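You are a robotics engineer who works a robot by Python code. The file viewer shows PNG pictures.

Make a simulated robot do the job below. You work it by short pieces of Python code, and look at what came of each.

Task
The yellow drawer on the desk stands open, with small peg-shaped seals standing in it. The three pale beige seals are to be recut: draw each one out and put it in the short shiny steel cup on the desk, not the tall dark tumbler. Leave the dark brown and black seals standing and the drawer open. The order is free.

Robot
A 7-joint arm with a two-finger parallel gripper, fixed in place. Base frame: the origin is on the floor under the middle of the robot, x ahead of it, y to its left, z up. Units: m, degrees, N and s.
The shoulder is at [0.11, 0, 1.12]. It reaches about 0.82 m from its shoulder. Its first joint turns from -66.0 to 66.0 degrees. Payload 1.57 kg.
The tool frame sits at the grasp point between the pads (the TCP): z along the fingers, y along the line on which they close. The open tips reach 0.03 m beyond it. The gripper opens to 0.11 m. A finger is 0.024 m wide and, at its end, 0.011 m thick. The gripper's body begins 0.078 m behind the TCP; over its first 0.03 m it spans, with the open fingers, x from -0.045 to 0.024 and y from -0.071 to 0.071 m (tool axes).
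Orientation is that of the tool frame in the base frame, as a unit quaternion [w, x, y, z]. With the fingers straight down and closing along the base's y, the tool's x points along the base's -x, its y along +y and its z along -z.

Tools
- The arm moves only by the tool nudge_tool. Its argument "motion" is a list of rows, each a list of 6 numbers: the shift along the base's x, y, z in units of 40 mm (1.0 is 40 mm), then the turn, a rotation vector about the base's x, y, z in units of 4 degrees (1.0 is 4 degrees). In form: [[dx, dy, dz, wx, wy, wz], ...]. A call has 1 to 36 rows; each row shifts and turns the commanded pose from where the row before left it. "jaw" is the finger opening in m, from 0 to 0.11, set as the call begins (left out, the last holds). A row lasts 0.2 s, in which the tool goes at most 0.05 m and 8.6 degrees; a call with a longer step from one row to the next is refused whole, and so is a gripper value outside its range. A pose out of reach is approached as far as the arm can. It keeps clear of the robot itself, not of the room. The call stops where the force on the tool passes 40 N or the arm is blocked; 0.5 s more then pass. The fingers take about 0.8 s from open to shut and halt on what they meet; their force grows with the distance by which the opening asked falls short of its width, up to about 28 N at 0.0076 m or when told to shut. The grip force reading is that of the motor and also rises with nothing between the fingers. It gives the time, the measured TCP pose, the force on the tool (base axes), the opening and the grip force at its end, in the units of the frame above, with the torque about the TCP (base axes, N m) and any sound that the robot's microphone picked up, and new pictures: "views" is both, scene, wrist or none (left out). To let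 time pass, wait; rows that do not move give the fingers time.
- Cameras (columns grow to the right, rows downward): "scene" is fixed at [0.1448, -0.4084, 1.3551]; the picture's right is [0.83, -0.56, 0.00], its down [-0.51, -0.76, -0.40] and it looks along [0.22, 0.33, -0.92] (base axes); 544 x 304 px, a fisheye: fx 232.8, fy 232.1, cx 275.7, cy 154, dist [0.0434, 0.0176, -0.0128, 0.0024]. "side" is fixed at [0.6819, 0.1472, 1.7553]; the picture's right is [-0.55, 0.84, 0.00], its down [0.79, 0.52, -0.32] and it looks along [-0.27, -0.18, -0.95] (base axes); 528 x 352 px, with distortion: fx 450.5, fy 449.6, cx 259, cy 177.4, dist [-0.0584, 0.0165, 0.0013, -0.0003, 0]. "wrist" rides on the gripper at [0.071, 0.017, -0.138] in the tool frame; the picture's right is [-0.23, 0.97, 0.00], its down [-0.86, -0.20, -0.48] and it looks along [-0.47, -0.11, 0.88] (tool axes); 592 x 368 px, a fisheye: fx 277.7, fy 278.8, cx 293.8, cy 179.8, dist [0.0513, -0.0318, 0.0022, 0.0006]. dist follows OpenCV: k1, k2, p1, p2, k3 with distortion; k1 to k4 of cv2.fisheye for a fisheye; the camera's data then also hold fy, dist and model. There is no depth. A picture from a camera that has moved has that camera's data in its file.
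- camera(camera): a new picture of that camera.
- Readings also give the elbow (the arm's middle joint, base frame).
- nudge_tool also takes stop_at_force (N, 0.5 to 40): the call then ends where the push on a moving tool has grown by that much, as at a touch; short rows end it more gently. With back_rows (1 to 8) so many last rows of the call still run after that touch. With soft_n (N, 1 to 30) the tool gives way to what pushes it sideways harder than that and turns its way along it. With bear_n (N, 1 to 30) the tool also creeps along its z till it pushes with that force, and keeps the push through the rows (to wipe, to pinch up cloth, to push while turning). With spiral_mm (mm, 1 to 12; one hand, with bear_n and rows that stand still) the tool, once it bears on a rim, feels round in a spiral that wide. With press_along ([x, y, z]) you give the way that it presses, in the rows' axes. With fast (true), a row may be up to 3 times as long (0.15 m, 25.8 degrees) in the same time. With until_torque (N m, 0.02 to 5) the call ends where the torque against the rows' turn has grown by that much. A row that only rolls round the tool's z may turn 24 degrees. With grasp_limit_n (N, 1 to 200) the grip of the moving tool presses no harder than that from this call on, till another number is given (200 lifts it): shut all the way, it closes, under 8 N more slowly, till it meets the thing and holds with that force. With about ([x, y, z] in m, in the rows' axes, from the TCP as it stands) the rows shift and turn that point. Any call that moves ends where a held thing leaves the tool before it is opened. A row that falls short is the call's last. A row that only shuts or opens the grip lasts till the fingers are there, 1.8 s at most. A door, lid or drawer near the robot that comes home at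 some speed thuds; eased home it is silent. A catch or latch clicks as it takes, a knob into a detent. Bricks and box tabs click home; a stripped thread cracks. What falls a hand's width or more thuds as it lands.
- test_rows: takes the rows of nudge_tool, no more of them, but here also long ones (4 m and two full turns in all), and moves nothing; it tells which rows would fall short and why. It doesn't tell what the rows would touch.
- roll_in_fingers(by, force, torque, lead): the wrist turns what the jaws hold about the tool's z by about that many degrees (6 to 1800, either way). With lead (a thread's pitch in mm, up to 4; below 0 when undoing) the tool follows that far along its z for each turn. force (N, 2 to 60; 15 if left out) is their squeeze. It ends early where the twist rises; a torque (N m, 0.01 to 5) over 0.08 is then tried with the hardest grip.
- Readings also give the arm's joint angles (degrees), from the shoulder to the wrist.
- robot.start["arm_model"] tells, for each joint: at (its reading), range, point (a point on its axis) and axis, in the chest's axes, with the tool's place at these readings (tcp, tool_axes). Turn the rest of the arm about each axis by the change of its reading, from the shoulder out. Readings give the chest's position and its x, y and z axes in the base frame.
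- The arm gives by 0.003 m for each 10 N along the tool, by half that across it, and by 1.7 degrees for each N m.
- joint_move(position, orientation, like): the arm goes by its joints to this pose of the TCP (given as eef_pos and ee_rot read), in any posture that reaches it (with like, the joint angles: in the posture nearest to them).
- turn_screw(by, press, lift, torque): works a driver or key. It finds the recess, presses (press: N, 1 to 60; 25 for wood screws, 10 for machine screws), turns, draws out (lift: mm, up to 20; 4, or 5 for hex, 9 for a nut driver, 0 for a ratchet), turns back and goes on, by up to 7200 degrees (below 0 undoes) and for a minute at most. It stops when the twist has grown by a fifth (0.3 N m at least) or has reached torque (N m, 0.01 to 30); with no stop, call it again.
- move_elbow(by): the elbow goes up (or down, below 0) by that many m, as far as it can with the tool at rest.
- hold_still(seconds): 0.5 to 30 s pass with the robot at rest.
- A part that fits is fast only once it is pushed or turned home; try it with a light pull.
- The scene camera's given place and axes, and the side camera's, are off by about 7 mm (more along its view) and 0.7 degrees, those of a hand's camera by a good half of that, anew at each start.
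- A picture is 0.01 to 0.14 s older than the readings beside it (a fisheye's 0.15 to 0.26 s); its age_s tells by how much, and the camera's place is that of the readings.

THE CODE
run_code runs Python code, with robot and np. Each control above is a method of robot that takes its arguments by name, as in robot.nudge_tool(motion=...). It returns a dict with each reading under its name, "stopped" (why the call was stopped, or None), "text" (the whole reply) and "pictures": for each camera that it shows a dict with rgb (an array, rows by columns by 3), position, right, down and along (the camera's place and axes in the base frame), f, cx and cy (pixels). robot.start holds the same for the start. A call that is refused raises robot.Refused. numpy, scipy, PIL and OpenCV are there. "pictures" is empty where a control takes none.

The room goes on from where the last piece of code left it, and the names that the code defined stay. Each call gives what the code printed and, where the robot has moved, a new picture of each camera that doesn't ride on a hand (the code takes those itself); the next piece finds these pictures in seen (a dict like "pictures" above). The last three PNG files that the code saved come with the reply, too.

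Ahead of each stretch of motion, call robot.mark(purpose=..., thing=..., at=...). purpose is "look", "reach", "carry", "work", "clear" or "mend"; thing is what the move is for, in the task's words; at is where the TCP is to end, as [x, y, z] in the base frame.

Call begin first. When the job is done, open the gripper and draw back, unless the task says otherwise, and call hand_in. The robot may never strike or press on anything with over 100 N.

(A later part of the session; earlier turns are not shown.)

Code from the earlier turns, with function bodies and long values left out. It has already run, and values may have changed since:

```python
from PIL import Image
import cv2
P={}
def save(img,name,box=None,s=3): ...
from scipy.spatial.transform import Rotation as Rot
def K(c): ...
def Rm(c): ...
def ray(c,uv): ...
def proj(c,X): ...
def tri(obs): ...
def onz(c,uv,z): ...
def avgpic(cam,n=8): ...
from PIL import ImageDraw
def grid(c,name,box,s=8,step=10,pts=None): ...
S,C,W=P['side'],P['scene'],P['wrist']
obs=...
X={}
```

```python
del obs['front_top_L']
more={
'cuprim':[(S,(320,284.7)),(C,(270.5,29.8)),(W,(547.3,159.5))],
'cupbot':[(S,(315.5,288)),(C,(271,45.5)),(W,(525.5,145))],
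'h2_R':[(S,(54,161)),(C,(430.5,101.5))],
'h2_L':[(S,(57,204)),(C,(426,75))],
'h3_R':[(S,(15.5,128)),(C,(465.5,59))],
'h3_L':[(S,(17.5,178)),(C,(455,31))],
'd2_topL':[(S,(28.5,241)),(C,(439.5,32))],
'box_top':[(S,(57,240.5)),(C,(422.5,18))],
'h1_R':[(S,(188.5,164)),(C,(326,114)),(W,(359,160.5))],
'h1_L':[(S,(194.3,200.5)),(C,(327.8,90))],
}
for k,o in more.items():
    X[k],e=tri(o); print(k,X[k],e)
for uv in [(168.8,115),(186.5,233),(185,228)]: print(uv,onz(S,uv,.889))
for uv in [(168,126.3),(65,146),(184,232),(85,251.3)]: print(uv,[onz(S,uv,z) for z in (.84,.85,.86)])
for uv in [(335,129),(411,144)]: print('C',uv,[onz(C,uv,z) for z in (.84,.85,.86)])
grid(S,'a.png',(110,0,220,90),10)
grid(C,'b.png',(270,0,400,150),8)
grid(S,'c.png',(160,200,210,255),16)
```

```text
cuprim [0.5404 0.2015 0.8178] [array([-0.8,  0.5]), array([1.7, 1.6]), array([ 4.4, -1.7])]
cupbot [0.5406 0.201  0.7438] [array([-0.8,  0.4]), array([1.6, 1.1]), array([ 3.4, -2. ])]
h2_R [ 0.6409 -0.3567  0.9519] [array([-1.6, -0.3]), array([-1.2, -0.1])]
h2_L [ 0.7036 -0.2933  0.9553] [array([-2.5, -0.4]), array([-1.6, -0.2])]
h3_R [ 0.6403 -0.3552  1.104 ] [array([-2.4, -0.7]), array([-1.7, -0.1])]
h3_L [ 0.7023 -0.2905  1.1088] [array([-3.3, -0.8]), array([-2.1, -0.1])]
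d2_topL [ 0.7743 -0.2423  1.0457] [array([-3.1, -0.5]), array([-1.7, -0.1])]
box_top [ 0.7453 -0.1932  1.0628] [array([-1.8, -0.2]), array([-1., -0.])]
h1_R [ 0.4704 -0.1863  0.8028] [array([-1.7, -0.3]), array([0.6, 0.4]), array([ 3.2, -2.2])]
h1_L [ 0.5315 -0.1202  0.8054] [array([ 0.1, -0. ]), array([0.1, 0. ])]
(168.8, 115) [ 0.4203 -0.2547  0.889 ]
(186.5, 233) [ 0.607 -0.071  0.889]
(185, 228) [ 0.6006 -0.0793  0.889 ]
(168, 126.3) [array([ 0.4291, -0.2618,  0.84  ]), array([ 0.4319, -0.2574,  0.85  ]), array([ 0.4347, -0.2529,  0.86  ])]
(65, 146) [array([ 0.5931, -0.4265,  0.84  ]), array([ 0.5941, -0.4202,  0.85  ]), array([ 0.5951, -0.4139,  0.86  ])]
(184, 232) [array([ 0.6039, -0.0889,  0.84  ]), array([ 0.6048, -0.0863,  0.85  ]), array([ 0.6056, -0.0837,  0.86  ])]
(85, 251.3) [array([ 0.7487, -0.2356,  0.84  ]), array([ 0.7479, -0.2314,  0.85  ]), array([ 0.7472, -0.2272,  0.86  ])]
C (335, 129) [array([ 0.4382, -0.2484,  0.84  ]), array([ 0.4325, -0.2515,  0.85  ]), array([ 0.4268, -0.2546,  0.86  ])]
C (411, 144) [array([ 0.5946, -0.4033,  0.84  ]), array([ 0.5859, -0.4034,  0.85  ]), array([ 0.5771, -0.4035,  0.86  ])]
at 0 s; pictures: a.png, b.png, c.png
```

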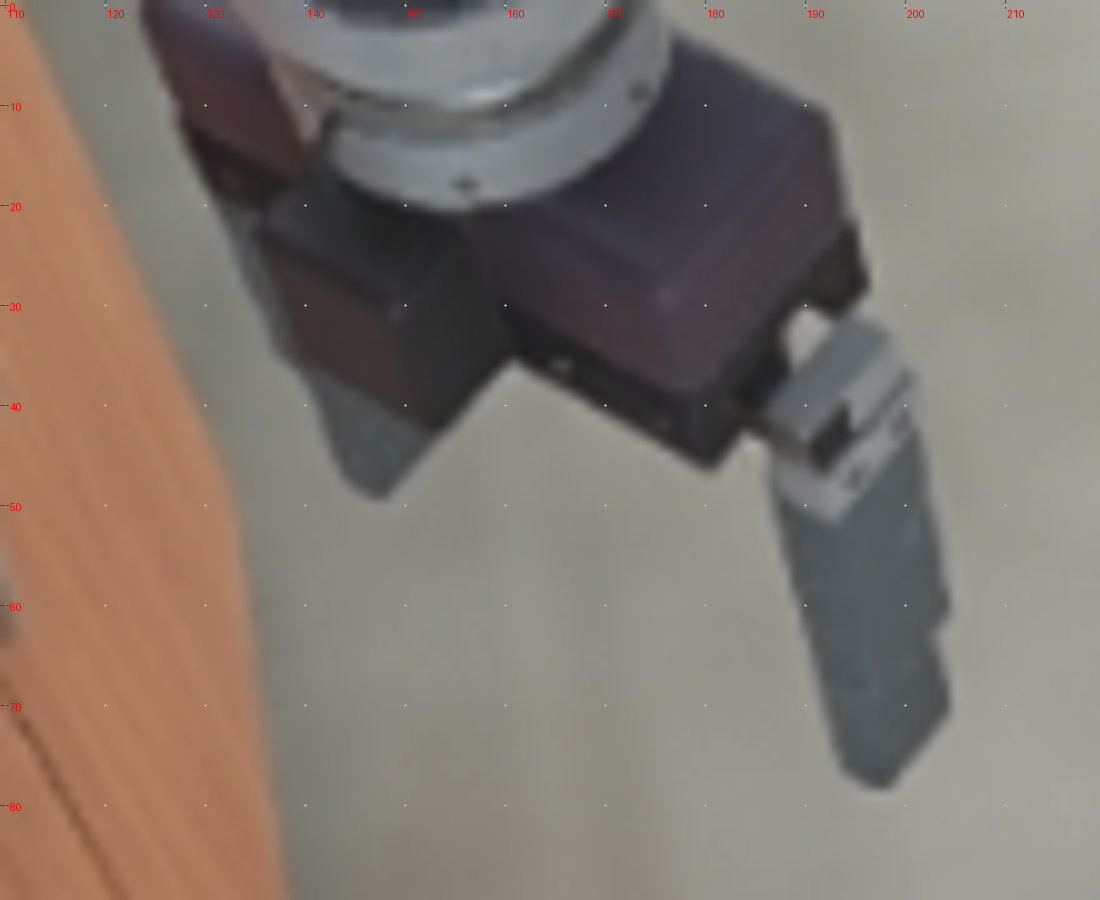

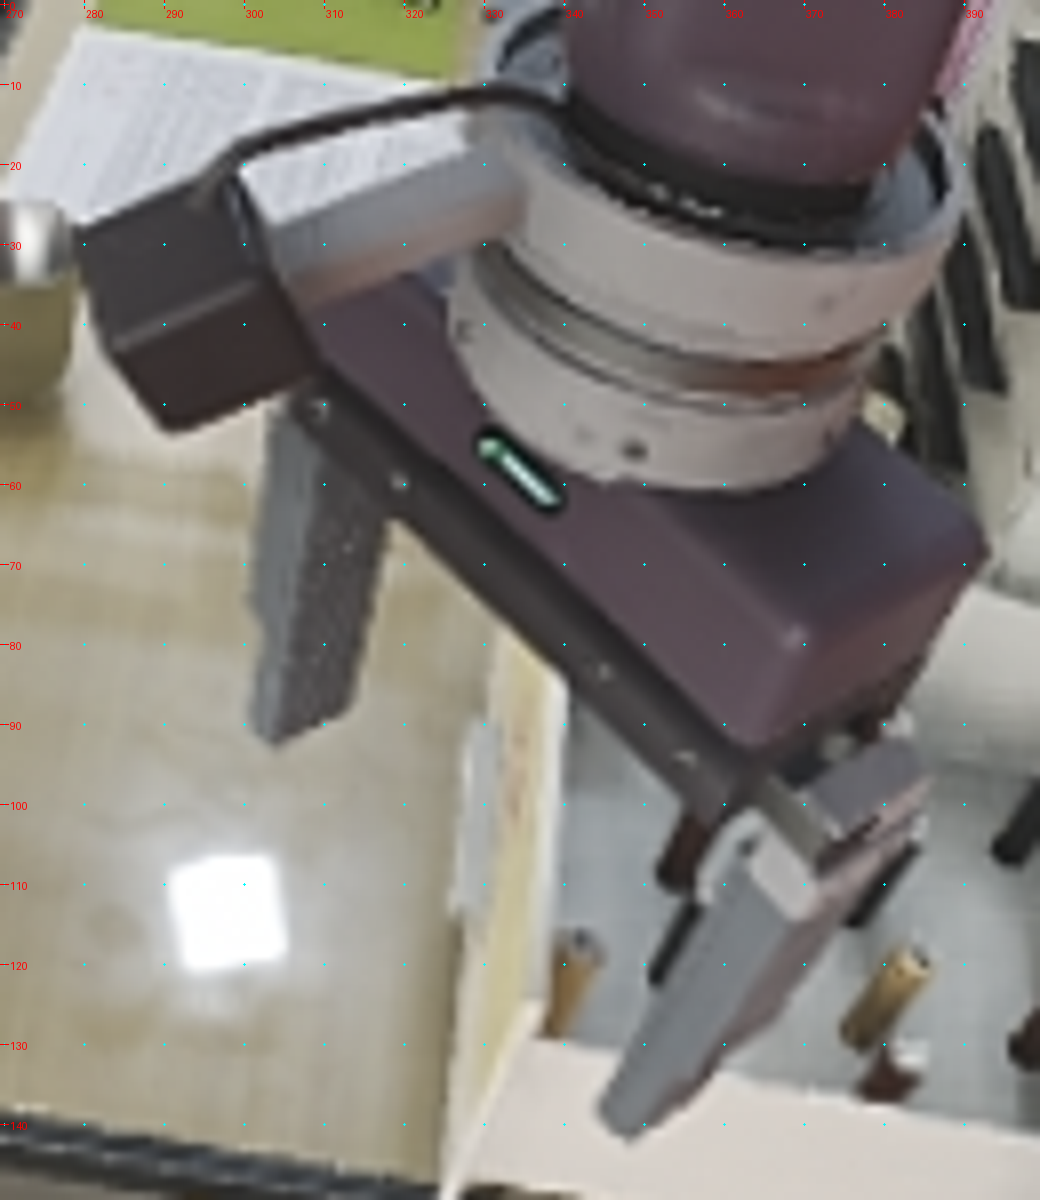

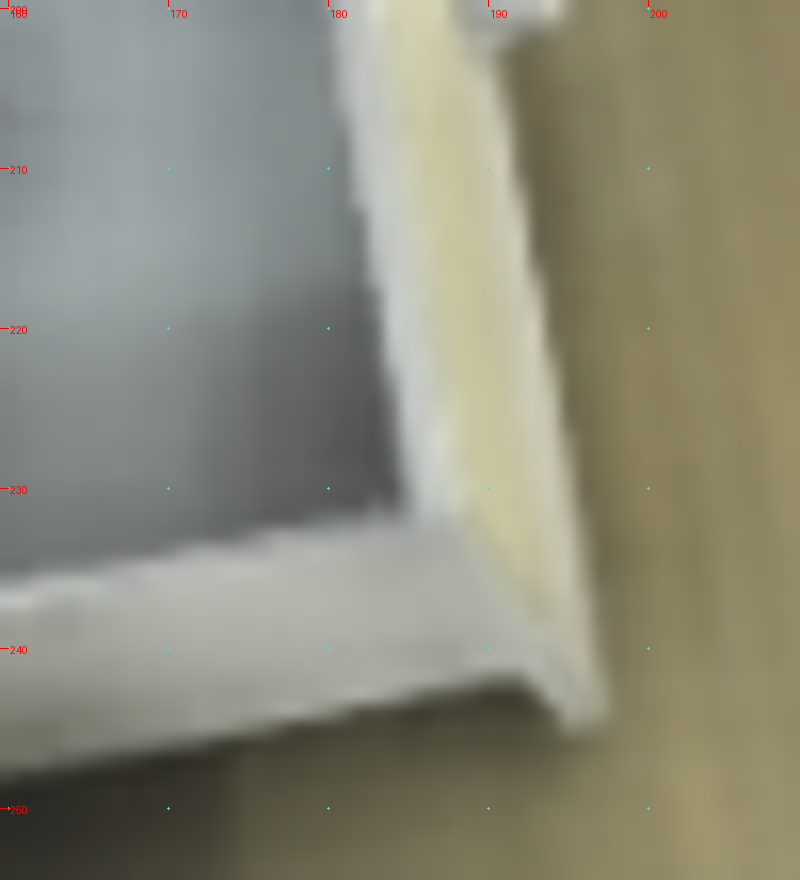

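```python
def q2R(q): return Rot.from_quat([q[1],q[2],q[3],q[0]]).as_matrix()
p0=np.array(robot.start['eef_pos']);R0=q2R(robot.start['ee_rot'])
tips=np.array([[sx*.012,sy*y,.03] for sx in(-1,1) for sy in(-1,1) for y in(.055,.066)])
body=np.array([[x,y,z] for x in(-.045,.024) for y in(-.071,.071) for z in(-.078,)])
TW=p0+np.vstack([tips,body])@R0.T
for c in (S,C,W): print(np.c_[np.vstack([tips,body]),proj(c,TW)])
grid(S,'a.png',(110,0,220,90),10,pts=proj(S,TW))
grid(C,'b.png',(270,0,400,150),8,pts=proj(C,TW))
grid(W,'c.png',(130,110,470,280),4,pts=proj(W,TW),step=20)
```

```text
[[ -0.012   -0.055    0.03   147.4462  51.3678]
 [ -0.012   -0.066    0.03   143.0555  48.8184]
 [ -0.012    0.055    0.03   192.7405  77.7244]
 [ -0.012    0.066    0.03   197.4094  80.4473]
 [  0.012   -0.055    0.03   154.952   42.7211]
 [  0.012   -0.066    0.03   150.574   40.2133]
 [  0.012    0.055    0.03   200.0955  68.6473]
 [  0.012    0.066    0.03   204.7468  71.3257]
 [ -0.045   -0.071   -0.078  113.9998  24.2926]
 [ -0.045    0.071   -0.078  179.8493  62.2066]
 [  0.024   -0.071   -0.078  138.9424  -2.7705]
 [  0.024    0.071   -0.078  204.1212  33.1351]]
[[ -0.012   -0.055    0.03   352.1009 129.6995]
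 [ -0.012   -0.066    0.03   356.1286 134.2761]
 [ -0.012    0.055    0.03   313.9611  88.3732]
 [ -0.012    0.066    0.03   310.4281  84.7192]
 [  0.012   -0.055    0.03   342.3475 136.225 ]
 [  0.012   -0.066    0.03   346.4061 140.9529]
 [  0.012    0.055    0.03   304.1715  93.561 ]
 [  0.012    0.066    0.03   300.6614  89.7943]
 [ -0.045   -0.071   -0.078  395.4058  90.524 ]
 [ -0.045    0.071   -0.078  331.4945  33.7245]
 [  0.024   -0.071   -0.078  364.0925 110.8958]
 [  0.024    0.071   -0.078  298.5256  47.026 ]]
[[ -0.012   -0.055    0.03   223.8097 187.2042]
 [ -0.012   -0.066    0.03   210.0292 190.1252]
 [ -0.012    0.055    0.03   378.1775 155.2202]
 [ -0.012    0.066    0.03   393.4876 152.1225]
 [  0.012   -0.055    0.03   212.1489 157.2527]
 [  0.012   -0.066    0.03   197.8959 160.7873]
 [  0.012    0.055    0.03   374.4586 121.7067]
 [  0.012    0.066    0.03   390.6028 118.6437]
 [ -0.045   -0.071   -0.078  179.5523 354.2459]
 [ -0.045    0.071   -0.078  470.1442 312.871 ]
 [  0.024   -0.071   -0.078   95.9954 259.1118]
 [  0.024    0.071   -0.078  505.813  183.9806]]
at 0 s; pictures: a.png, b.png, c.png
```

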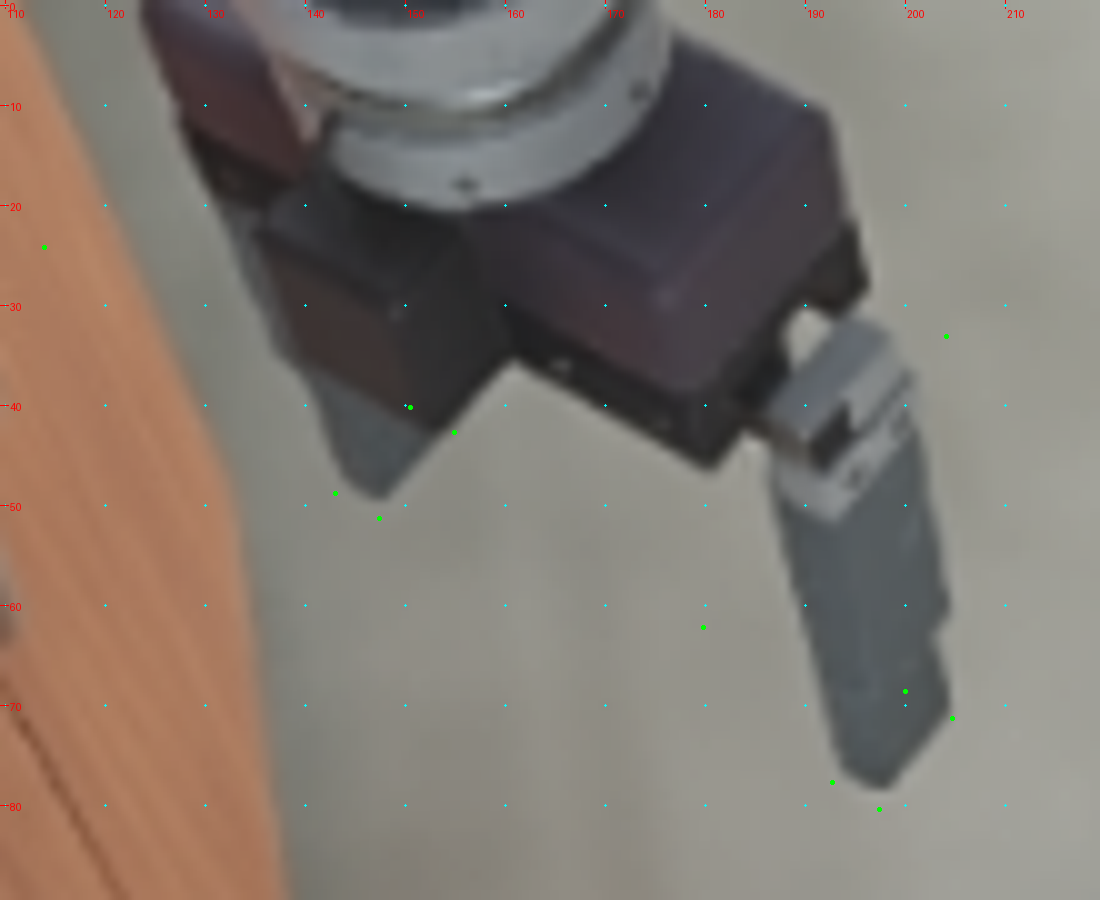

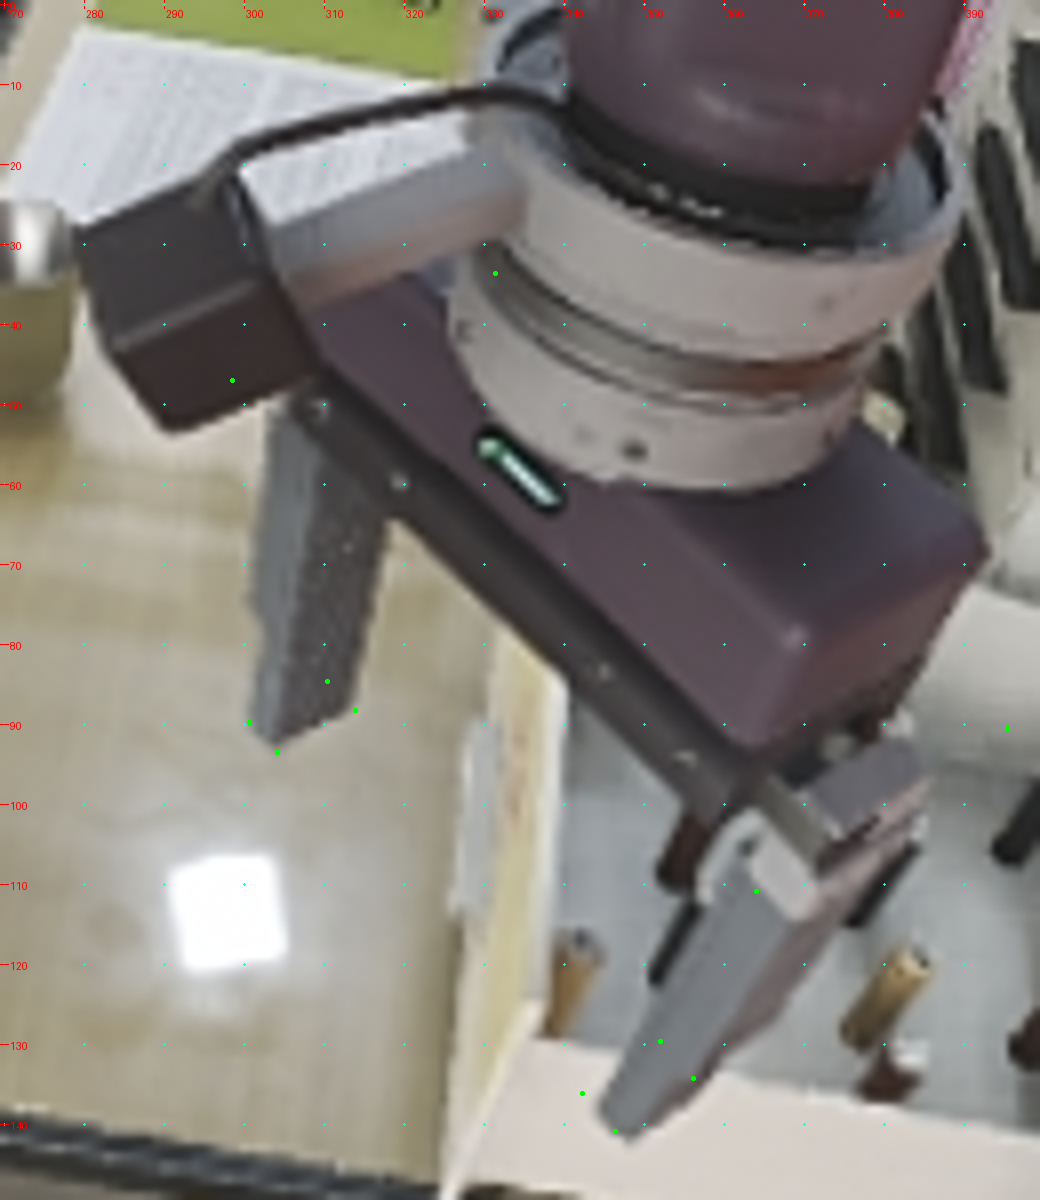

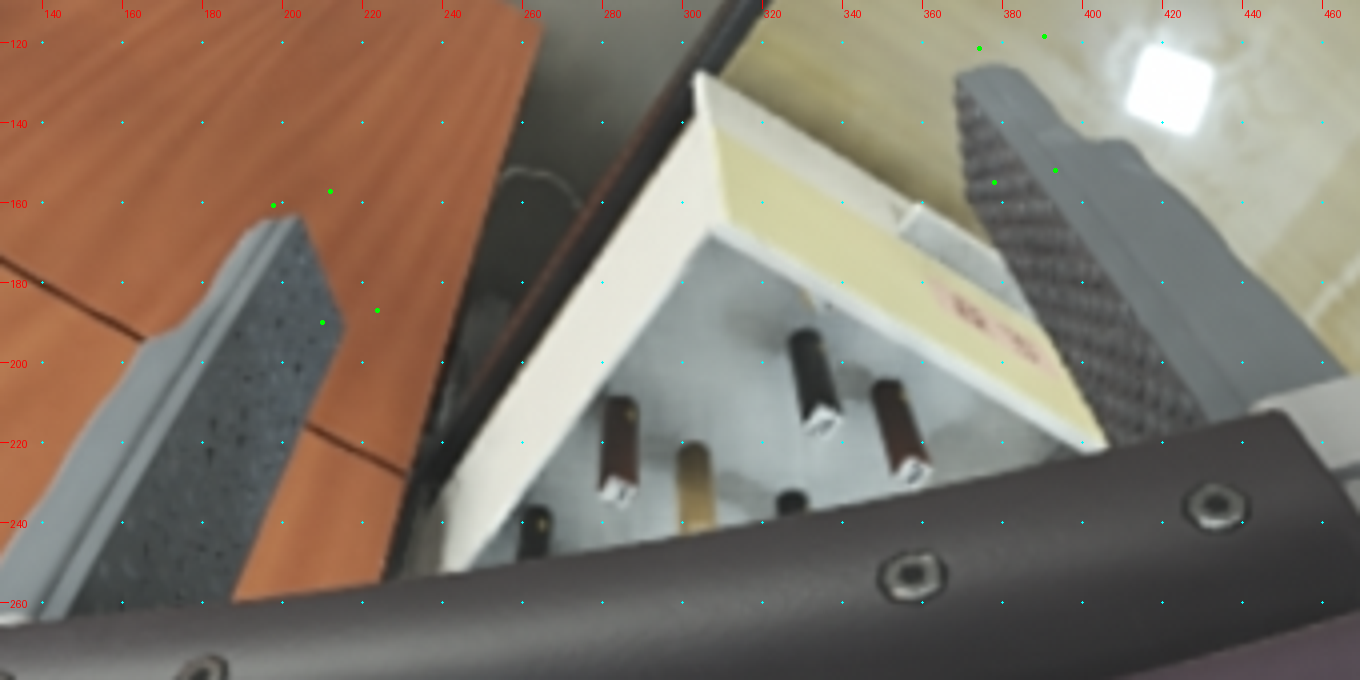

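```python
from scipy.optimize import least_squares
S['id']='side';C['id']='scene';W['id']='wrist'
IDS=['side','scene','wrist']
def corr(c,d):
    M=Rm(c); c2=dict(c); c2['position']=np.array(c['position'])+M.T@d[:3]
    M2=Rot.from_rotvec(d[3:]).as_matrix()@M
    c2['right'],c2['down'],c2['along']=M2; return c2
def T(pt,p=p0,R=R0): return p+R@np.array(pt)
known=[(W,T((.012,-.055,.03)),(204,163),1.5),(W,T((-.012,-.055,.03)),(215.5,191),1.5),(W,T((.012,.055,.03)),(368,128),1.5),(W,T((-.012,.055,.03)),(371,159),1.5),
(S,T((-.012,-.055,.03)),(147.7,50),.7),(S,T((-.012,.055,.03)),(193.5,76.5),.7),(S,T((-.012,.066,.03)),(198,79),.7),(S,T((.012,.066,.03)),(205,70.5),.7),
(C,T((.012,.055,.03)),(304,93),.7),(C,T((-.012,.055,.03)),(313.3,88.5),.7),(C,T((.012,-.055,.03)),(344,138.3),.7),(C,T((.012,-.066,.03)),(348,142.7),.7)]
OB={}
ren={'A(beige front)':'A','B(beige mid)':'B','Cc(beige back)':'C'}
for k,o in {**obs,**more}.items():
    k=ren.get(k,k)
    sg=.4 if k in('A','B','C','k1','k2','k3','k4','r1','r2','r3','r4') else 1.0
    OB[k]=[(c,uv,sg) for c,uv in o]
D={i:np.zeros(6) for i in IDS}
def BA(verbose=True):
    global D,X
    ks=[k for k in OB if len(OB[k])>1]
    x0=np.r_[np.concatenate([D[i] for i in IDS]),np.concatenate([tri([(c,uv) for c,uv,s in OB[k]])[0] for k in ks])]
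    def res(x,show=False):
        d={i:x[6*j:6*j+6] for j,i in enumerate(IDS)}; r=[]
        cache={}
        def cc(c):
            if id(c) not in cache: cache[id(c)]=corr(c,d[c['id']])
            return cache[id(c)]
        for i in IDS:
            s=.6 if i=='wrist' else 1
            r+=list(d[i]/(s*np.array([.005,.005,.008,.009,.009,.009])))
        for c,Xk,uv,s in known:
            e=proj(cc(c),Xk)[0]-uv; r+=list(e/s)
            if show: print('known',c['id'],e.round(1))
        pts={}
        for j,k in enumerate(ks):
            Xk=x[18+3*j:21+3*j]; es=[]; pts[k]=Xk
            for c,uv,s in OB[k]:
                e=proj(cc(c),Xk)[0]-uv; r+=list(e/s); es.append(tuple(e.round(1).tolist()))
            if show: print(k,Xk,es)
        zs=[pts[k][2] for k in ('k1','k2','k3','k4','r1','r2','r3','r4') if k in pts]
        r+=list((np.array(zs)-np.mean(zs))/.0007)
        return np.array(r)
    sol=least_squares(res,x0,loss='soft_l1',x_scale=.01)
    res(sol.x,verbose)
    D={i:sol.x[6*j:6*j+6] for j,i in enumerate(IDS)}
    X={k:sol.x[18+3*j:21+3*j] for j,k in enumerate(ks)}
    print(D,sol.cost)
BA()
def cc(c): return corr(c,D[c['id']])
```

```text
known wrist [ 0.2 -0.9]
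known wrist [0.7 0.8]
known wrist [-1.  -1.3]
known wrist [-0.1  1.2]
known side [0.1 0.1]
known side [-0.3  0. ]
known side [-0.1  0.3]
known side [ 0.2 -0.4]
known scene [-0.2  0.5]
known scene [ 0.6 -0.5]
known scene [-0.5 -0.5]
known scene [-0.2  0. ]
A [ 0.4932 -0.2241  0.8147] [(0.1, -0.0), (0.1, 0.0)]
B [ 0.5992 -0.2966  0.8133] [(0.2, 0.0), (0.4, 0.0)]
C [ 0.7146 -0.3224  0.8166] [(0.1, 0.0), (0.2, 0.0)]
k1 [ 0.6204 -0.3777  0.8157] [(0.2, 0.1), (0.2, 0.1)]
r1 [ 0.6571 -0.3407  0.8156] [(-0.1, -0.0), (-0.1, -0.0)]
k2 [ 0.7251 -0.2713  0.8157] [(-0.1, 0.0), (-0.2, 0.1)]
r2 [ 0.5665 -0.3222  0.8156] [(0.1, 0.1), (0.0, -0.0), (-0.1, 0.0)]
k4 [ 0.5508 -0.2338  0.8155] [(-0.0, -0.1), (0.1, 0.0)]
r4 [ 0.5858 -0.2006  0.8155] [(0.1, -0.0), (-0.0, 0.1)]
front_top_R [ 0.4224 -0.2552  0.8868] [(-0.3, -0.1), (0.7, -0.1), (0.2, -0.4)]
front_bot_R [ 0.4256 -0.2549  0.7351] [(-0.3, 0.1), (-0.0, 0.2)]
k4base [ 0.5512 -0.2336  0.7561] [(-0.4, -0.1), (0.2, -0.2)]
r4base [ 0.5865 -0.2003  0.7558] [(-0.4, -0.0), (0.2, 0.0), (-0.3, 0.2)]
r2base [ 0.5668 -0.3219  0.7569] [(-0.2, -0.1), (0.1, -0.1)]
Bbase [ 0.6006 -0.2946  0.7565] [(-0.3, -0.1), (0.1, -0.2), (-0.1, -0.1)]
r1base [ 0.6578 -0.3404  0.7551] [(-0.2, -0.0), (-0.3, -0.0)]
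k2base [ 0.7252 -0.27    0.7583] [(-0.2, -0.0), (-0.4, -0.0)]
cuprim [0.5409 0.2029 0.8147] [(-0.1, 0.0), (0.1, 0.1), (0.2, -0.1)]
cupbot [0.5413 0.2028 0.742 ] [(-0.0, 0.0), (-0.0, -0.6), (-0.2, -0.2)]
h2_R [ 0.6413 -0.3553  0.9474] [(-0.0, -0.0), (-0.1, -0.0)]
h2_L [ 0.7039 -0.2923  0.9491] [(-0.5, -0.1), (-0.9, -0.0)]
h3_R [ 0.6406 -0.3537  1.0987] [(0.1, 0.1), (0.2, 0.0)]
h3_L [ 0.7025 -0.2897  1.102 ] [(-0.3, -0.1), (-0.7, 0.0)]
d2_topL [ 0.7748 -0.242   1.038 ] [(-0.4, -0.1), (-0.8, 0.0)]
box_top [ 0.7463 -0.194   1.0552] [(0.1, 0.0), (0.2, -0.0)]
h1_R [ 0.4715 -0.1831  0.8004] [(-0.5, 0.1), (-0.1, -0.3), (0.0, -0.3)]
h1_L [ 0.5332 -0.1207  0.8007] [(0.1, -0.0), (0.1, 0.0)]
{'side': array([-0.0028, -0.0002,  0.0003,  0.0026, -0.0021, -0.0001]), 'scene': array([ 0.0003, -0.0068,  0.0141,  0.0068, -0.0043, -0.0041]), 'wrist': array([ 0.0034, -0.0033,  0.0006, -0.0004, -0.0104,  0.0016])} 11.628792660840915
at 0 s; pictures: none, as the robot has not moved
```

```python
Sc,Cc,Wc=cc(S),cc(C),cc(W)
a=onz(Sc,(168.8,115),.8868);b=onz(Sc,(186.8,232),.8868); print(a,b,np.degrees(np.arctan2(*(b-a)[1::-1])))
a=onz(Sc,(168,126.3),.847);b=onz(Sc,(65,146),.847); print(a,b,np.degrees(np.arctan2(*(b-a)[1::-1])))
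a=onz(Sc,(184,232),.847);b=onz(Sc,(85,251.3),.847); print(a,b,np.degrees(np.arctan2(*(b-a)[1::-1])))
a=onz(Wc,(307,169),.8868);b=onz(Wc,(400,222.5),.8868); print(a,b,np.degrees(np.arctan2(*(b-a)[1::-1])))
ang=np.radians(44.7)
V=np.array([np.cos(ang),np.sin(ang),0]);U=np.array([np.sin(ang),-np.cos(ang),0]);Z=np.array([0,0,1.])
O=np.array([.4224,-.2552,0]);DM=np.array([U,V,Z])
def dr(p): return DM@(np.array(p)-O)
def wd(p): return O+DM.T@np.array(p)
X['k3']=onz(Sc,(115.3,205.9),.8156);X['r3']=onz(Sc,(118.9,228.2),.8156)
for k in X: print(k,dr(X[k]))
print('front inner',[dr(onz(Wc,uv,.8868)) for uv in[(307,169),(400,222.5)]],'outer',[dr(onz(Wc,uv,.8868)) for uv in[(311.5,166),(406,221)]])
print('front inner S',[dr(onz(Sc,uv,.8868)) for uv in[(167.3,115),(185.3,231)]],'outer',[dr(onz(Sc,uv,.8868)) for uv in[(170.3,114.5),(188.3,231)]])
print('sides',[dr(onz(Sc,uv,.847)) for uv in [(168,126.3),(65,146),(184,232),(85,251.3)]])
def onu(c,uv,u):
    o,d=ray(c,uv); o=dr(o);d=DM@d; return o+d*(u-o[0])/d[0]
def onv(c,uv,v):
    o,d=ray(c,uv); o=dr(o);d=DM@d; return o+d*(v-o[1])/d[1]
print('d2 bottom',[onu(Sc,uv,.239) for uv in [(57.5,134),(64.5,241)]],[onu(Cc,uv,.239) for uv in [(415.5,68),(427.5,138)]])
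print('d2 top',[onu(Sc,uv,.239) for uv in [(26,103),(31,241)]],[onu(Cc,uv,.239) for uv in [(464,107)]])
print('d3 top',[onu(Cc,uv,.239) for uv in [(477,0),(513,59)]])
print('shoulder',dr([.11,0,1.12]),'tcp',dr(p0))
grid(S,'a.png',(158,150,182,178),36,step=5)
grid(S,'b.png',(104,172,128,198),36,step=5)
grid(S,'c.png',(60,206,88,232),36,step=5)
```

```text
[ 0.4222 -0.2545  0.8868] [ 0.6071 -0.0718  0.8868] 44.66568496385666
[ 0.4336 -0.2575  0.847 ] [ 0.5959 -0.4204  0.847 ] -45.11552537194948
[ 0.6067 -0.0865  0.847 ] [ 0.7501 -0.2319  0.847 ] -45.40063125929031
[ 0.4255 -0.2585  0.8868] [ 0.533  -0.1497  0.8868] 45.31835981234664
A [0.0277 0.0722 0.8147]
B [0.1538 0.0966 0.8133]
C [0.2533 0.1605 0.8166]
k1 [0.2264 0.0546 0.8157]
r1 [0.2259 0.1067 0.8156]
k2 [0.2244 0.2039 0.8157]
r2 [0.149  0.0553 0.8156]
k4 [0.0751 0.1063 0.8155]
r4 [0.0761 0.1546 0.8155]
front_top_R [-0.     -0.      0.8868]
front_bot_R [0.002  0.0025 0.7351]
k4base [0.0752 0.1067 0.7561]
r4base [0.0764 0.1553 0.7558]
r2base [0.149  0.0557 0.7569]
Bbase [0.1533 0.0989 0.7565]
r1base [0.2261 0.1074 0.7551]
k2base [0.2235 0.2049 0.7583]
cuprim [-0.2422  0.4064  0.8147]
cupbot [-0.2419  0.4067  0.742 ]
h2_R [0.2251 0.0852 0.9474]
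h2_L [0.2244 0.174  0.9491]
h3_R [0.2235 0.0858 1.0987]
h3_L [0.2215 0.1748 1.102 ]
d2_topL [0.2385 0.2598 1.038 ]
box_top [0.1843 0.2733 1.0552]
h1_R [-0.0167  0.0856  0.8004]
h1_L [-0.0176  0.1733  0.8007]
k3 [0.1515 0.1557 0.8156]
r3 [0.1489 0.2065 0.8156]
front inner [array([ 0.0045, -0.0001,  0.8868]), array([0.0028, 0.1529, 0.8868])] outer [array([-0.0015,  0.0021,  0.8868]), array([-0.0036,  0.1589,  0.8868])]
front inner S [array([ 0.0025, -0.0003,  0.8868]), array([0.0021, 0.2577, 0.8868])] outer [array([-0.004 , -0.0002,  0.8868]), array([-0.0037,  0.2589,  0.8868])]
sides [array([0.0095, 0.0064, 0.847 ]), array([0.2395, 0.0071, 0.847 ]), array([0.0097, 0.2497, 0.847 ]), array([0.2139, 0.2493, 0.847 ])]
d2 bottom [array([ 0.239 , -0.0042,  0.8865]), array([0.239 , 0.2302, 0.8854])] [array([0.239 , 0.261 , 0.8917]), array([0.239 , 0.0125, 0.8943])]
d2 top [array([ 0.239 , -0.0038,  1.0265]), array([0.239 , 0.2577, 1.0269])] [array([0.239 , 0.0093, 1.0402])]
d3 top [array([0.239 , 0.1925, 1.1861]), array([0.239 , 0.0088, 1.1865])]
shoulder [-0.4011 -0.0425  1.12  ] tcp [-0.0405 -0.0533  1.0383]
at 0 s; pictures: a.png, b.png, c.png
```

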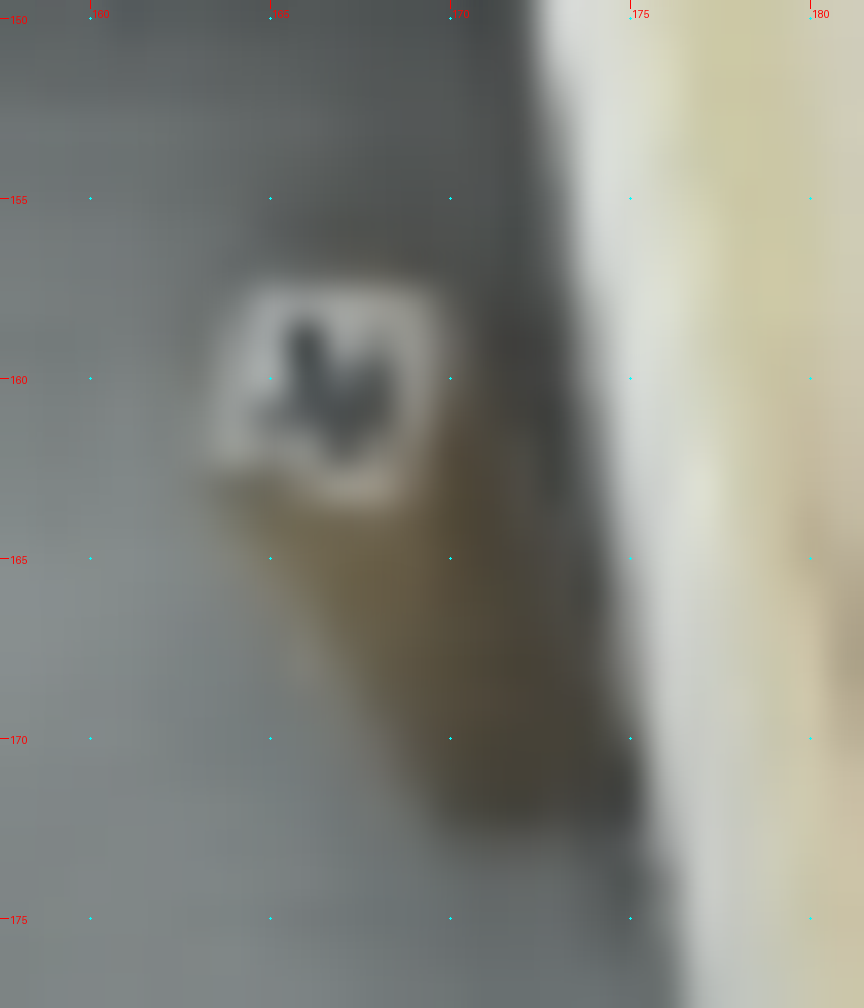

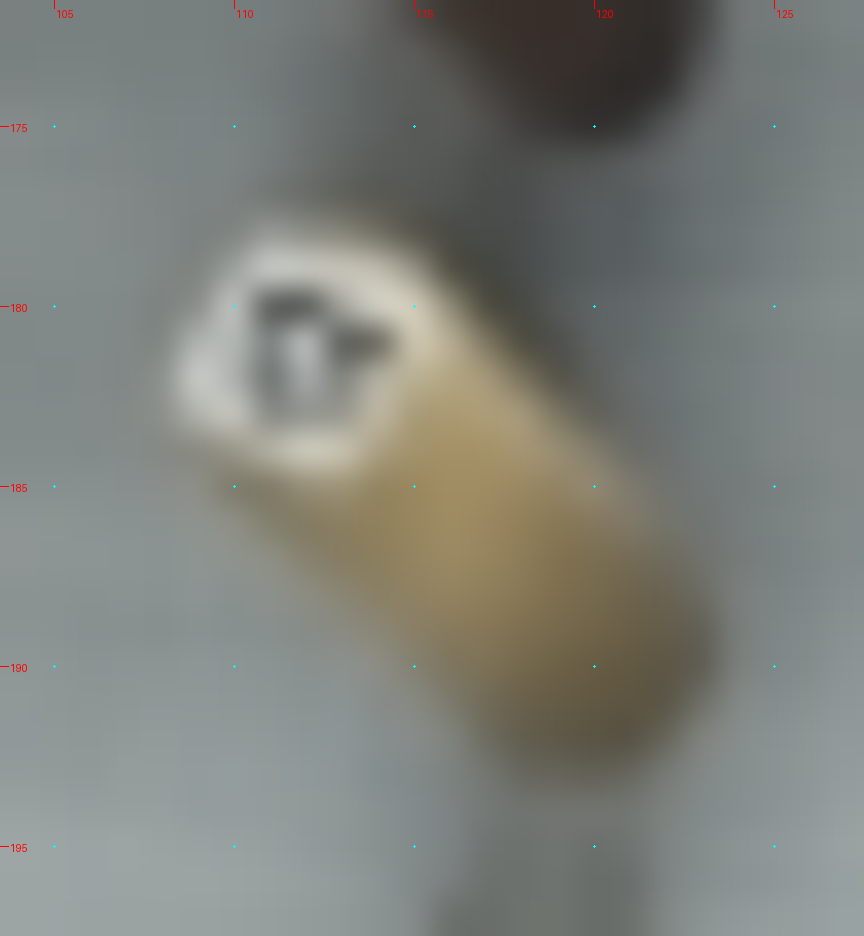

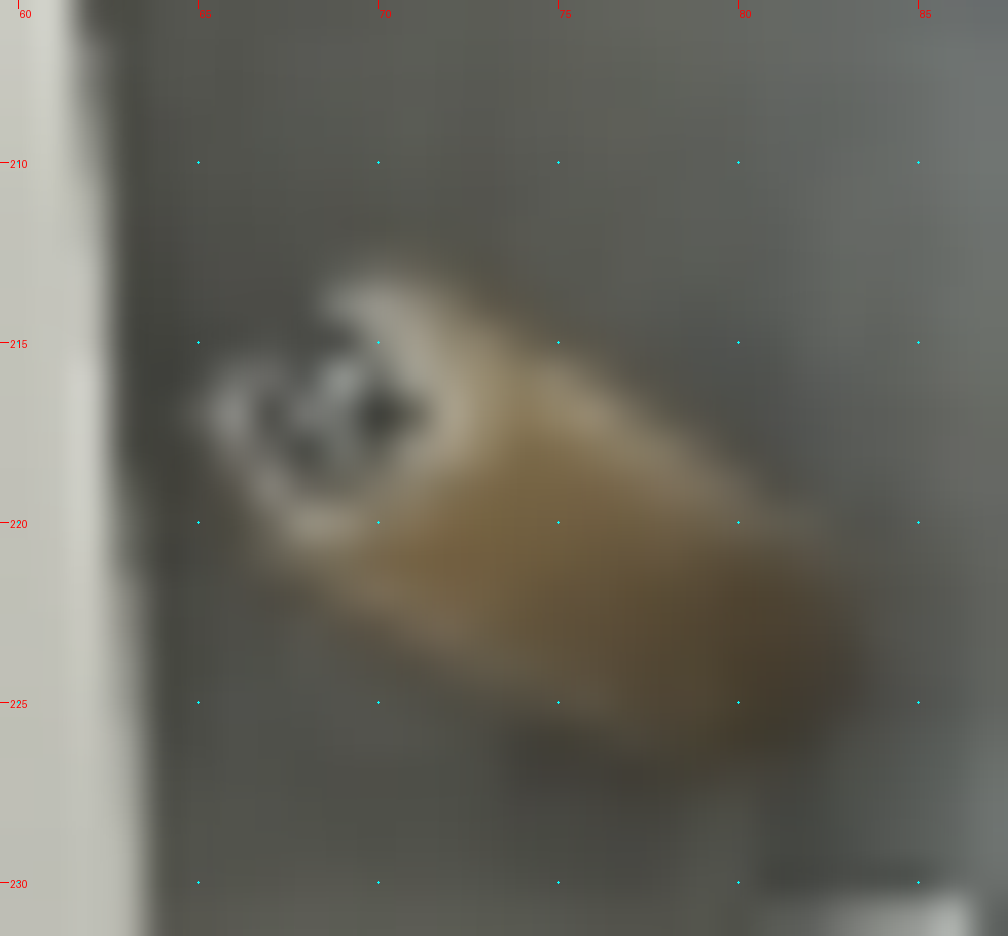

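```python
def ontool(c,uv,ax,val,p=p0,R=R0):
    o,d=ray(c,uv); o=R.T@(o-p); d=R.T@d; return o+d*(val-o[ax])/d[ax]
print('body',[ontool(Cc,uv,0,.022) for uv in[(368.7,79),(363,93),(358.5,103),(305.5,50)]])
print('body S',[ontool(Sc,uv,0,-.022) for uv in[(176,29),(180.5,46.5),(161,35.5)]],[ontool(Sc,uv,0,-.045) for uv in[(153,42.5),(149,30.5),(135,22.5)]])
print('cam',[ontool(Cc,uv,1,.003) for uv in[(291,53.5),(283.5,43),(302,34.5),(309,45)]],ontool(Cc,(279,28),1,.035))
print('finger',[ontool(Wc,uv,0,.012) for uv in[(368,128),(384,127),(402,145),(411,145),(435,167),(465,202)]])
def boxpts(lo,hi,st=.004):
    g=[np.linspace(a,b,max(2,int(np.ceil((b-a)/st))+1)) for a,b in zip(lo,hi)]
    G=np.stack(np.meshgrid(*g,indexing='ij'),-1).reshape(-1,3)
    m=(np.isclose(G,lo)|np.isclose(G,hi)).any(1); return G[m]
def cylpts(r,z0,z1):
    return np.array([[r*np.cos(a),r*np.sin(a),z] for a in np.linspace(0,6.283,40) for z in np.arange(z0,z1+1e-6,.005)])
def hand(w):
    h=w/2; f=np.vstack([boxpts((-.012,h,.005),(.012,h+.011,.03),.002),boxpts((-.012,h,-.078),(.012,h+.016,.005),.003)])
    return {'fing':np.vstack([f,f*[1,-1,1]]),'body':boxpts((-.024,-.056,-.122),(.024,.056,-.078)),'bump':boxpts((-.045,-.02,-.122),(-.024,.02,-.078)),
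            'flange':cylpts(.045,-.28,-.12),'cam':boxpts((.05,-.005,-.178),(.1,.04,-.125))}
BOX={'front':((-.004,0,.735),(.004,.26,.888)),'sideR':((0,.004,.74),(.3,.009,.849)),'sideL':((0,.247,.74),(.3,.252,.849)),'floor':((0,0,.7),(.3,.26,.756)),
'cab':((.238,-.005,.887),(.5,.265,1.2)),'h2':((.222,.083,.94),(.24,.177,.955)),'h3':((.221,.083,1.092),(.24,.177,1.107)),'box':((.182,.27,.73),(.5,.55,1.057))}
SEALS=['A','B','C','k1','k2','k3','k4','r1','r2','r3','r4']
def clear(p,R,w,skip=(),n=5):
    out=[]
    for nm,H in hand(w).items():
        Q=(p+H@R.T-O)@DM.T
        for b,(lo,hi) in BOX.items():
            out.append((np.linalg.norm(np.maximum(0,np.maximum(lo-Q,Q-hi)),axis=1).min(),nm,b))
        for s in SEALS:
            if s in skip: continue
            c=dr(X[s]); out.append((np.hypot(np.maximum(0,np.hypot(*(Q[:,:2]-c[:2]).T)-.009),np.maximum(0,Q[:,2]-.816)).min(),nm,s))
    return [(round(float(d)*1000,1),a,b) for d,a,b in sorted(out)[:n]]
def ori(yaw,tilt=0):
    return (Rot.from_euler('z',yaw,degrees=True)*Rot.from_euler('y',-tilt,degrees=True)).as_matrix()@R0
for yaw in (0,-10,-20,-30,-45): print('B',yaw,clear(np.r_[X['B'][:2],.827],ori(yaw),.036,('B',)))
for yaw in (-30,-45): print('A',yaw,clear(np.r_[X['A'][:2],.827],ori(yaw),.036,('A',)))
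for t in (35,40,45):
    R=ori(-45.3,t); print('C',t,clear(np.r_[X['C'][:2],.802]-.018*R[:,2],R,.032,('C',)))
```

```text
body [array([ 0.022 , -0.0517, -0.1201]), array([ 0.022 , -0.0532, -0.0959]), array([ 0.022 , -0.0539, -0.0759]), array([ 0.022 ,  0.0561, -0.0788])]
body S [array([-0.022 ,  0.0544, -0.125 ]), array([-0.022 ,  0.0539, -0.0778]), array([-0.022 ,  0.0125, -0.0775])] [array([-0.045 ,  0.0159, -0.0873]), array([-0.045 ,  0.0168, -0.1199]), array([-0.045 , -0.0118, -0.1201])]
cam [array([ 0.0917,  0.003 , -0.1464]), array([ 0.1014,  0.003 , -0.1644]), array([ 0.0799,  0.003 , -0.1656]), array([ 0.0687,  0.003 , -0.1473])] [ 0.084   0.035  -0.1552]
finger [array([0.012 , 0.055 , 0.0274]), array([0.012 , 0.0645, 0.0239]), array([ 0.012 ,  0.065 , -0.0065]), array([ 0.012 ,  0.0693, -0.0085]), array([ 0.012 ,  0.0704, -0.0349]), array([ 0.012 ,  0.0697, -0.0629])]
B 0 [(11.7, 'fing', 'r2'), (14.5, 'body', 'h2'), (21.7, 'fing', 'k3'), (22.3, 'flange', 'h3'), (22.3, 'bump', 'h2')]
B -10 [(6.9, 'fing', 'r2'), (17.6, 'fing', 'k3'), (19.9, 'bump', 'h2'), (22.3, 'flange', 'h3'), (23.3, 'flange', 'h2')]
B -20 [(2.8, 'fing', 'r2'), (15.5, 'fing', 'k3'), (19.0, 'bump', 'h2'), (22.2, 'flange', 'h3'), (23.2, 'flange', 'h2')]
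B -30 [(1.2, 'fing', 'r2'), (15.9, 'fing', 'k3'), (19.5, 'bump', 'h2'), (22.2, 'flange', 'h3'), (23.2, 'flange', 'h2')]
B -45 [(3.3, 'fing', 'r2'), (17.2, 'fing', 'k3'), (22.3, 'flange', 'h3'), (23.1, 'bump', 'h2'), (23.3, 'flange', 'h2')]
A -30 [(3.1, 'fing', 'front'), (17.0, 'body', 'front'), (27.3, 'fing', 'sideR'), (33.8, 'fing', 'k4'), (41.0, 'fing', 'floor')]
A -45 [(11.5, 'fing', 'front'), (17.0, 'body', 'front'), (27.0, 'fing', 'k4'), (29.1, 'fing', 'sideR'), (41.0, 'fing', 'floor')]
C 35 [(2.9, 'bump', 'cab'), (3.4, 'fing', 'k2'), (8.6, 'bump', 'h2'), (11.1, 'flange', 'h2'), (13.0, 'fing', 'r1')]
C 40 [(2.5, 'fing', 'k2'), (11.9, 'bump', 'cab'), (12.8, 'fing', 'r1'), (19.8, 'bump', 'h2'), (23.3, 'flange', 'h2')]
C 45 [(2.4, 'fing', 'k2'), (12.8, 'fing', 'r1'), (16.4, 'cam', 'r4'), (20.8, 'bump', 'cab'), (29.0, 'fing', 'floor')]
at 0 s; pictures: none, as the robot has not moved
```

```python
from scipy.spatial.transform import Slerp
from scipy.ndimage import gaussian_filter1d
st=robot.start
def pose(): return np.array(st['eef_pos'],float),q2R(st['ee_rot'])
def plan(wps,vmax=.04,wmax=7,sm=.015,start=None):
    p,R=start or pose()
    ps=[p]+[np.array(w[0],float) for w in wps]; Rs=[R]
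    for w in wps: Rs.append(Rs[-1] if w[1] is None else w[1])
    rv=[Rot.from_matrix(r@R.T).as_rotvec(degrees=True) for r in Rs]
    Y=np.c_[ps,rv]; dY=np.diff(Y,axis=0)
    seg=np.maximum(np.linalg.norm(dY[:,:3],axis=1),np.linalg.norm(dY[:,3:],axis=1)*vmax/wmax)+1e-6
    s=np.r_[0,np.cumsum(seg)]; N=600; ss=np.linspace(0,s[-1],N)
    F=np.stack([np.interp(ss,s,Y[:,j]) for j in range(6)],1)
    if len(wps)>1 and sm>0:
        E=np.vstack([2*F[0]-F[:0:-1],F,2*F[-1]-F[-2::-1]])
        F=gaussian_filter1d(E,min(sm/(s[-1]/N),N/4.1),axis=0)[N-1:2*N-1]
    n=2
    while True:
        i=np.arange(n)+.5; w=np.minimum(1,np.minimum(i/2,(n-i)/2.5))
        if s[-1]/w.sum()<=vmax: break
        n+=1
    t=np.r_[0,np.cumsum(w)]/w.sum()*s[-1]
    G=np.stack([np.interp(t,ss,F[:,j]) for j in range(6)],1)
    poses=[(g[:3],Rot.from_rotvec(g[3:],degrees=True).as_matrix()@R) for g in G]
    rows=[np.r_[(b[0]-a[0])/.04,Rot.from_matrix(b[1]@a[1].T).as_rotvec(degrees=True)/4].round(5).tolist() for a,b in zip(poses,poses[1:])]
    return rows,poses
def chk(poses,w,skip=()):
    best={}
    for i,(p,R) in enumerate(poses):
        for d,a,b in clear(p,R,w,skip,4):
            if (a,b) not in best or d<best[a,b][0]: best[a,b]=(d,i)
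    print(len(poses)-1,'rows',sorted([(v,k) for k,v in best.items()])[:6])
def go(rows,**kw):
    global st
    st=robot.nudge_tool(motion=rows,**kw)
    print({k:st[k] for k in('t','stopped','eef_pos','ee_rot','ft_force','gripper_width','gripper_force','joint angles')}); return st
Wpos=R0.T@(W['position']-p0); WM=Rm(W)@R0
def wcam(p,R):
    c=dict(W); c['position']=p+R@Wpos; c['right'],c['down'],c['along']=WM@R.T; return cc(c)
for p in [(.56,-.291,.94),(.575,-.293,.93),(.585,-.294,.92)]:
    print(p,proj(wcam(np.array(p),R0),[X['A'],X['B'],X['C']]).round())
rows,poses=plan([((.50,-.283,.99),R0),((.575,-.293,.93),R0)],sm=.03)
chk(poses,.036);chk(poses[:7],.11)
print(robot.test_rows(motion=rows)['text'])
for yaw in (-45,-40,-35,-30):
  for t in (40,43):
    R=ori(yaw,t); print('C',yaw,t,clear(np.r_[X['C'][:2],.802]-.018*R[:,2],R,.032,('C',)))
R=ori(-36,43); pc=np.r_[X['C'][:2],.802]-.018*R[:,2]
r_,_=plan([(pc-.15*R[:,2],R),(pc,R)]); print(robot.test_rows(motion=r_)['text'])
```

```text
(0.56, -0.291, 0.94) [[344.  36.]
 [292. 156.]
 [293. 245.]]
(0.575, -0.293, 0.93) [[345.  19.]
 [291. 146.]
 [291. 241.]]
(0.585, -0.294, 0.92) [[346.   7.]
 [289. 140.]
 [290. 241.]]
9 rows [((41.9, 9), ('flange', 'h3')), ((47.1, 9), ('body', 'cab')), ((55.3, 9), ('body', 'h3')), ((57.2, 9), ('bump', 'h3')), ((79.5, 5), ('fing', 'front')), ((110.2, 5), ('fing', 'sideR'))]
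6 rows [((62.2, 6), ('fing', 'front')), ((83.6, 6), ('bump', 'h3')), ((86.2, 6), ('fing', 'cab')), ((87.3, 6), ('flange', 'h3')), ((110.2, 5), ('fing', 'sideR')), ((139.5, 4), ('body', 'cab'))]
every row is in reach
C -45 40 [(2.7, 'fing', 'k2'), (11.8, 'bump', 'cab'), (12.7, 'fing', 'r1'), (19.7, 'bump', 'h2'), (23.3, 'flange', 'h2')]
C -45 43 [(2.6, 'fing', 'k2'), (12.6, 'fing', 'r1'), (17.2, 'bump', 'cab'), (22.4, 'cam', 'r4'), (26.2, 'bump', 'h2')]
C -40 40 [(4.9, 'fing', 'k2'), (10.0, 'bump', 'cab'), (10.5, 'fing', 'r1'), (18.2, 'bump', 'h2'), (22.7, 'body', 'cab')]
C -40 43 [(4.9, 'fing', 'k2'), (10.2, 'fing', 'r1'), (15.3, 'bump', 'cab'), (22.4, 'cam', 'r4'), (24.7, 'bump', 'h2')]
C -35 40 [(6.9, 'fing', 'k2'), (7.9, 'bump', 'cab'), (8.9, 'fing', 'r1'), (16.4, 'bump', 'h2'), (17.3, 'body', 'cab')]
C -35 43 [(6.9, 'fing', 'k2'), (8.1, 'fing', 'r1'), (13.2, 'bump', 'cab'), (21.8, 'body', 'cab'), (22.4, 'cam', 'r4')]
C -30 40 [(5.7, 'bump', 'cab'), (8.1, 'fing', 'r1'), (8.5, 'fing', 'k2'), (11.7, 'body', 'cab'), (14.4, 'bump', 'h2')]
C -30 43 [(6.9, 'fing', 'r1'), (8.5, 'fing', 'k2'), (10.8, 'bump', 'cab'), (16.1, 'body', 'cab'), (21.0, 'bump', 'h2')]
every row is in reach
at 0 s; pictures: scene, side
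```

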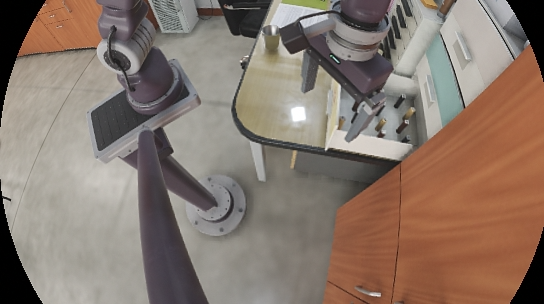

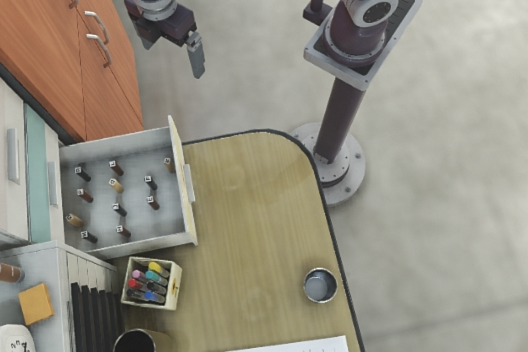

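```python
robot.mark(purpose='reach',thing='pale beige seal in the middle of the drawer',at=[.599,-.296,.827])
rows,poses=plan([((.50,-.283,.99),R0),((.575,-.293,.93),R0)],sm=.03)
go(rows,jaw=.036)
def wpic(n=4):
    c=avgpic('wrist',n); c['id']='wrist'; c['pose']=pose(); return c
W1=wpic()
grid(W1,'a.png',(150,0,470,270),4,step=20,pts=proj(cc(W1),[X[s] for s in SEALS]))
save(W1['rgb'],'b.png',None,2)
```

```text
{'t': 2.2, 'stopped': None, 'eef_pos': [0.5722, -0.2945, 0.9307], 'ee_rot': [-0.003, 0.001, 1.0, 0.001], 'ft_force': [-0.6, 0.6, -0.1], 'gripper_width': 0.0359, 'gripper_force': 0.2, 'joint angles': [29.5, 63.8, 5.0, 51.0, -4.9, 65.6, -25.1]}
at 2 s; pictures: scene, side, a.png, b.png
```

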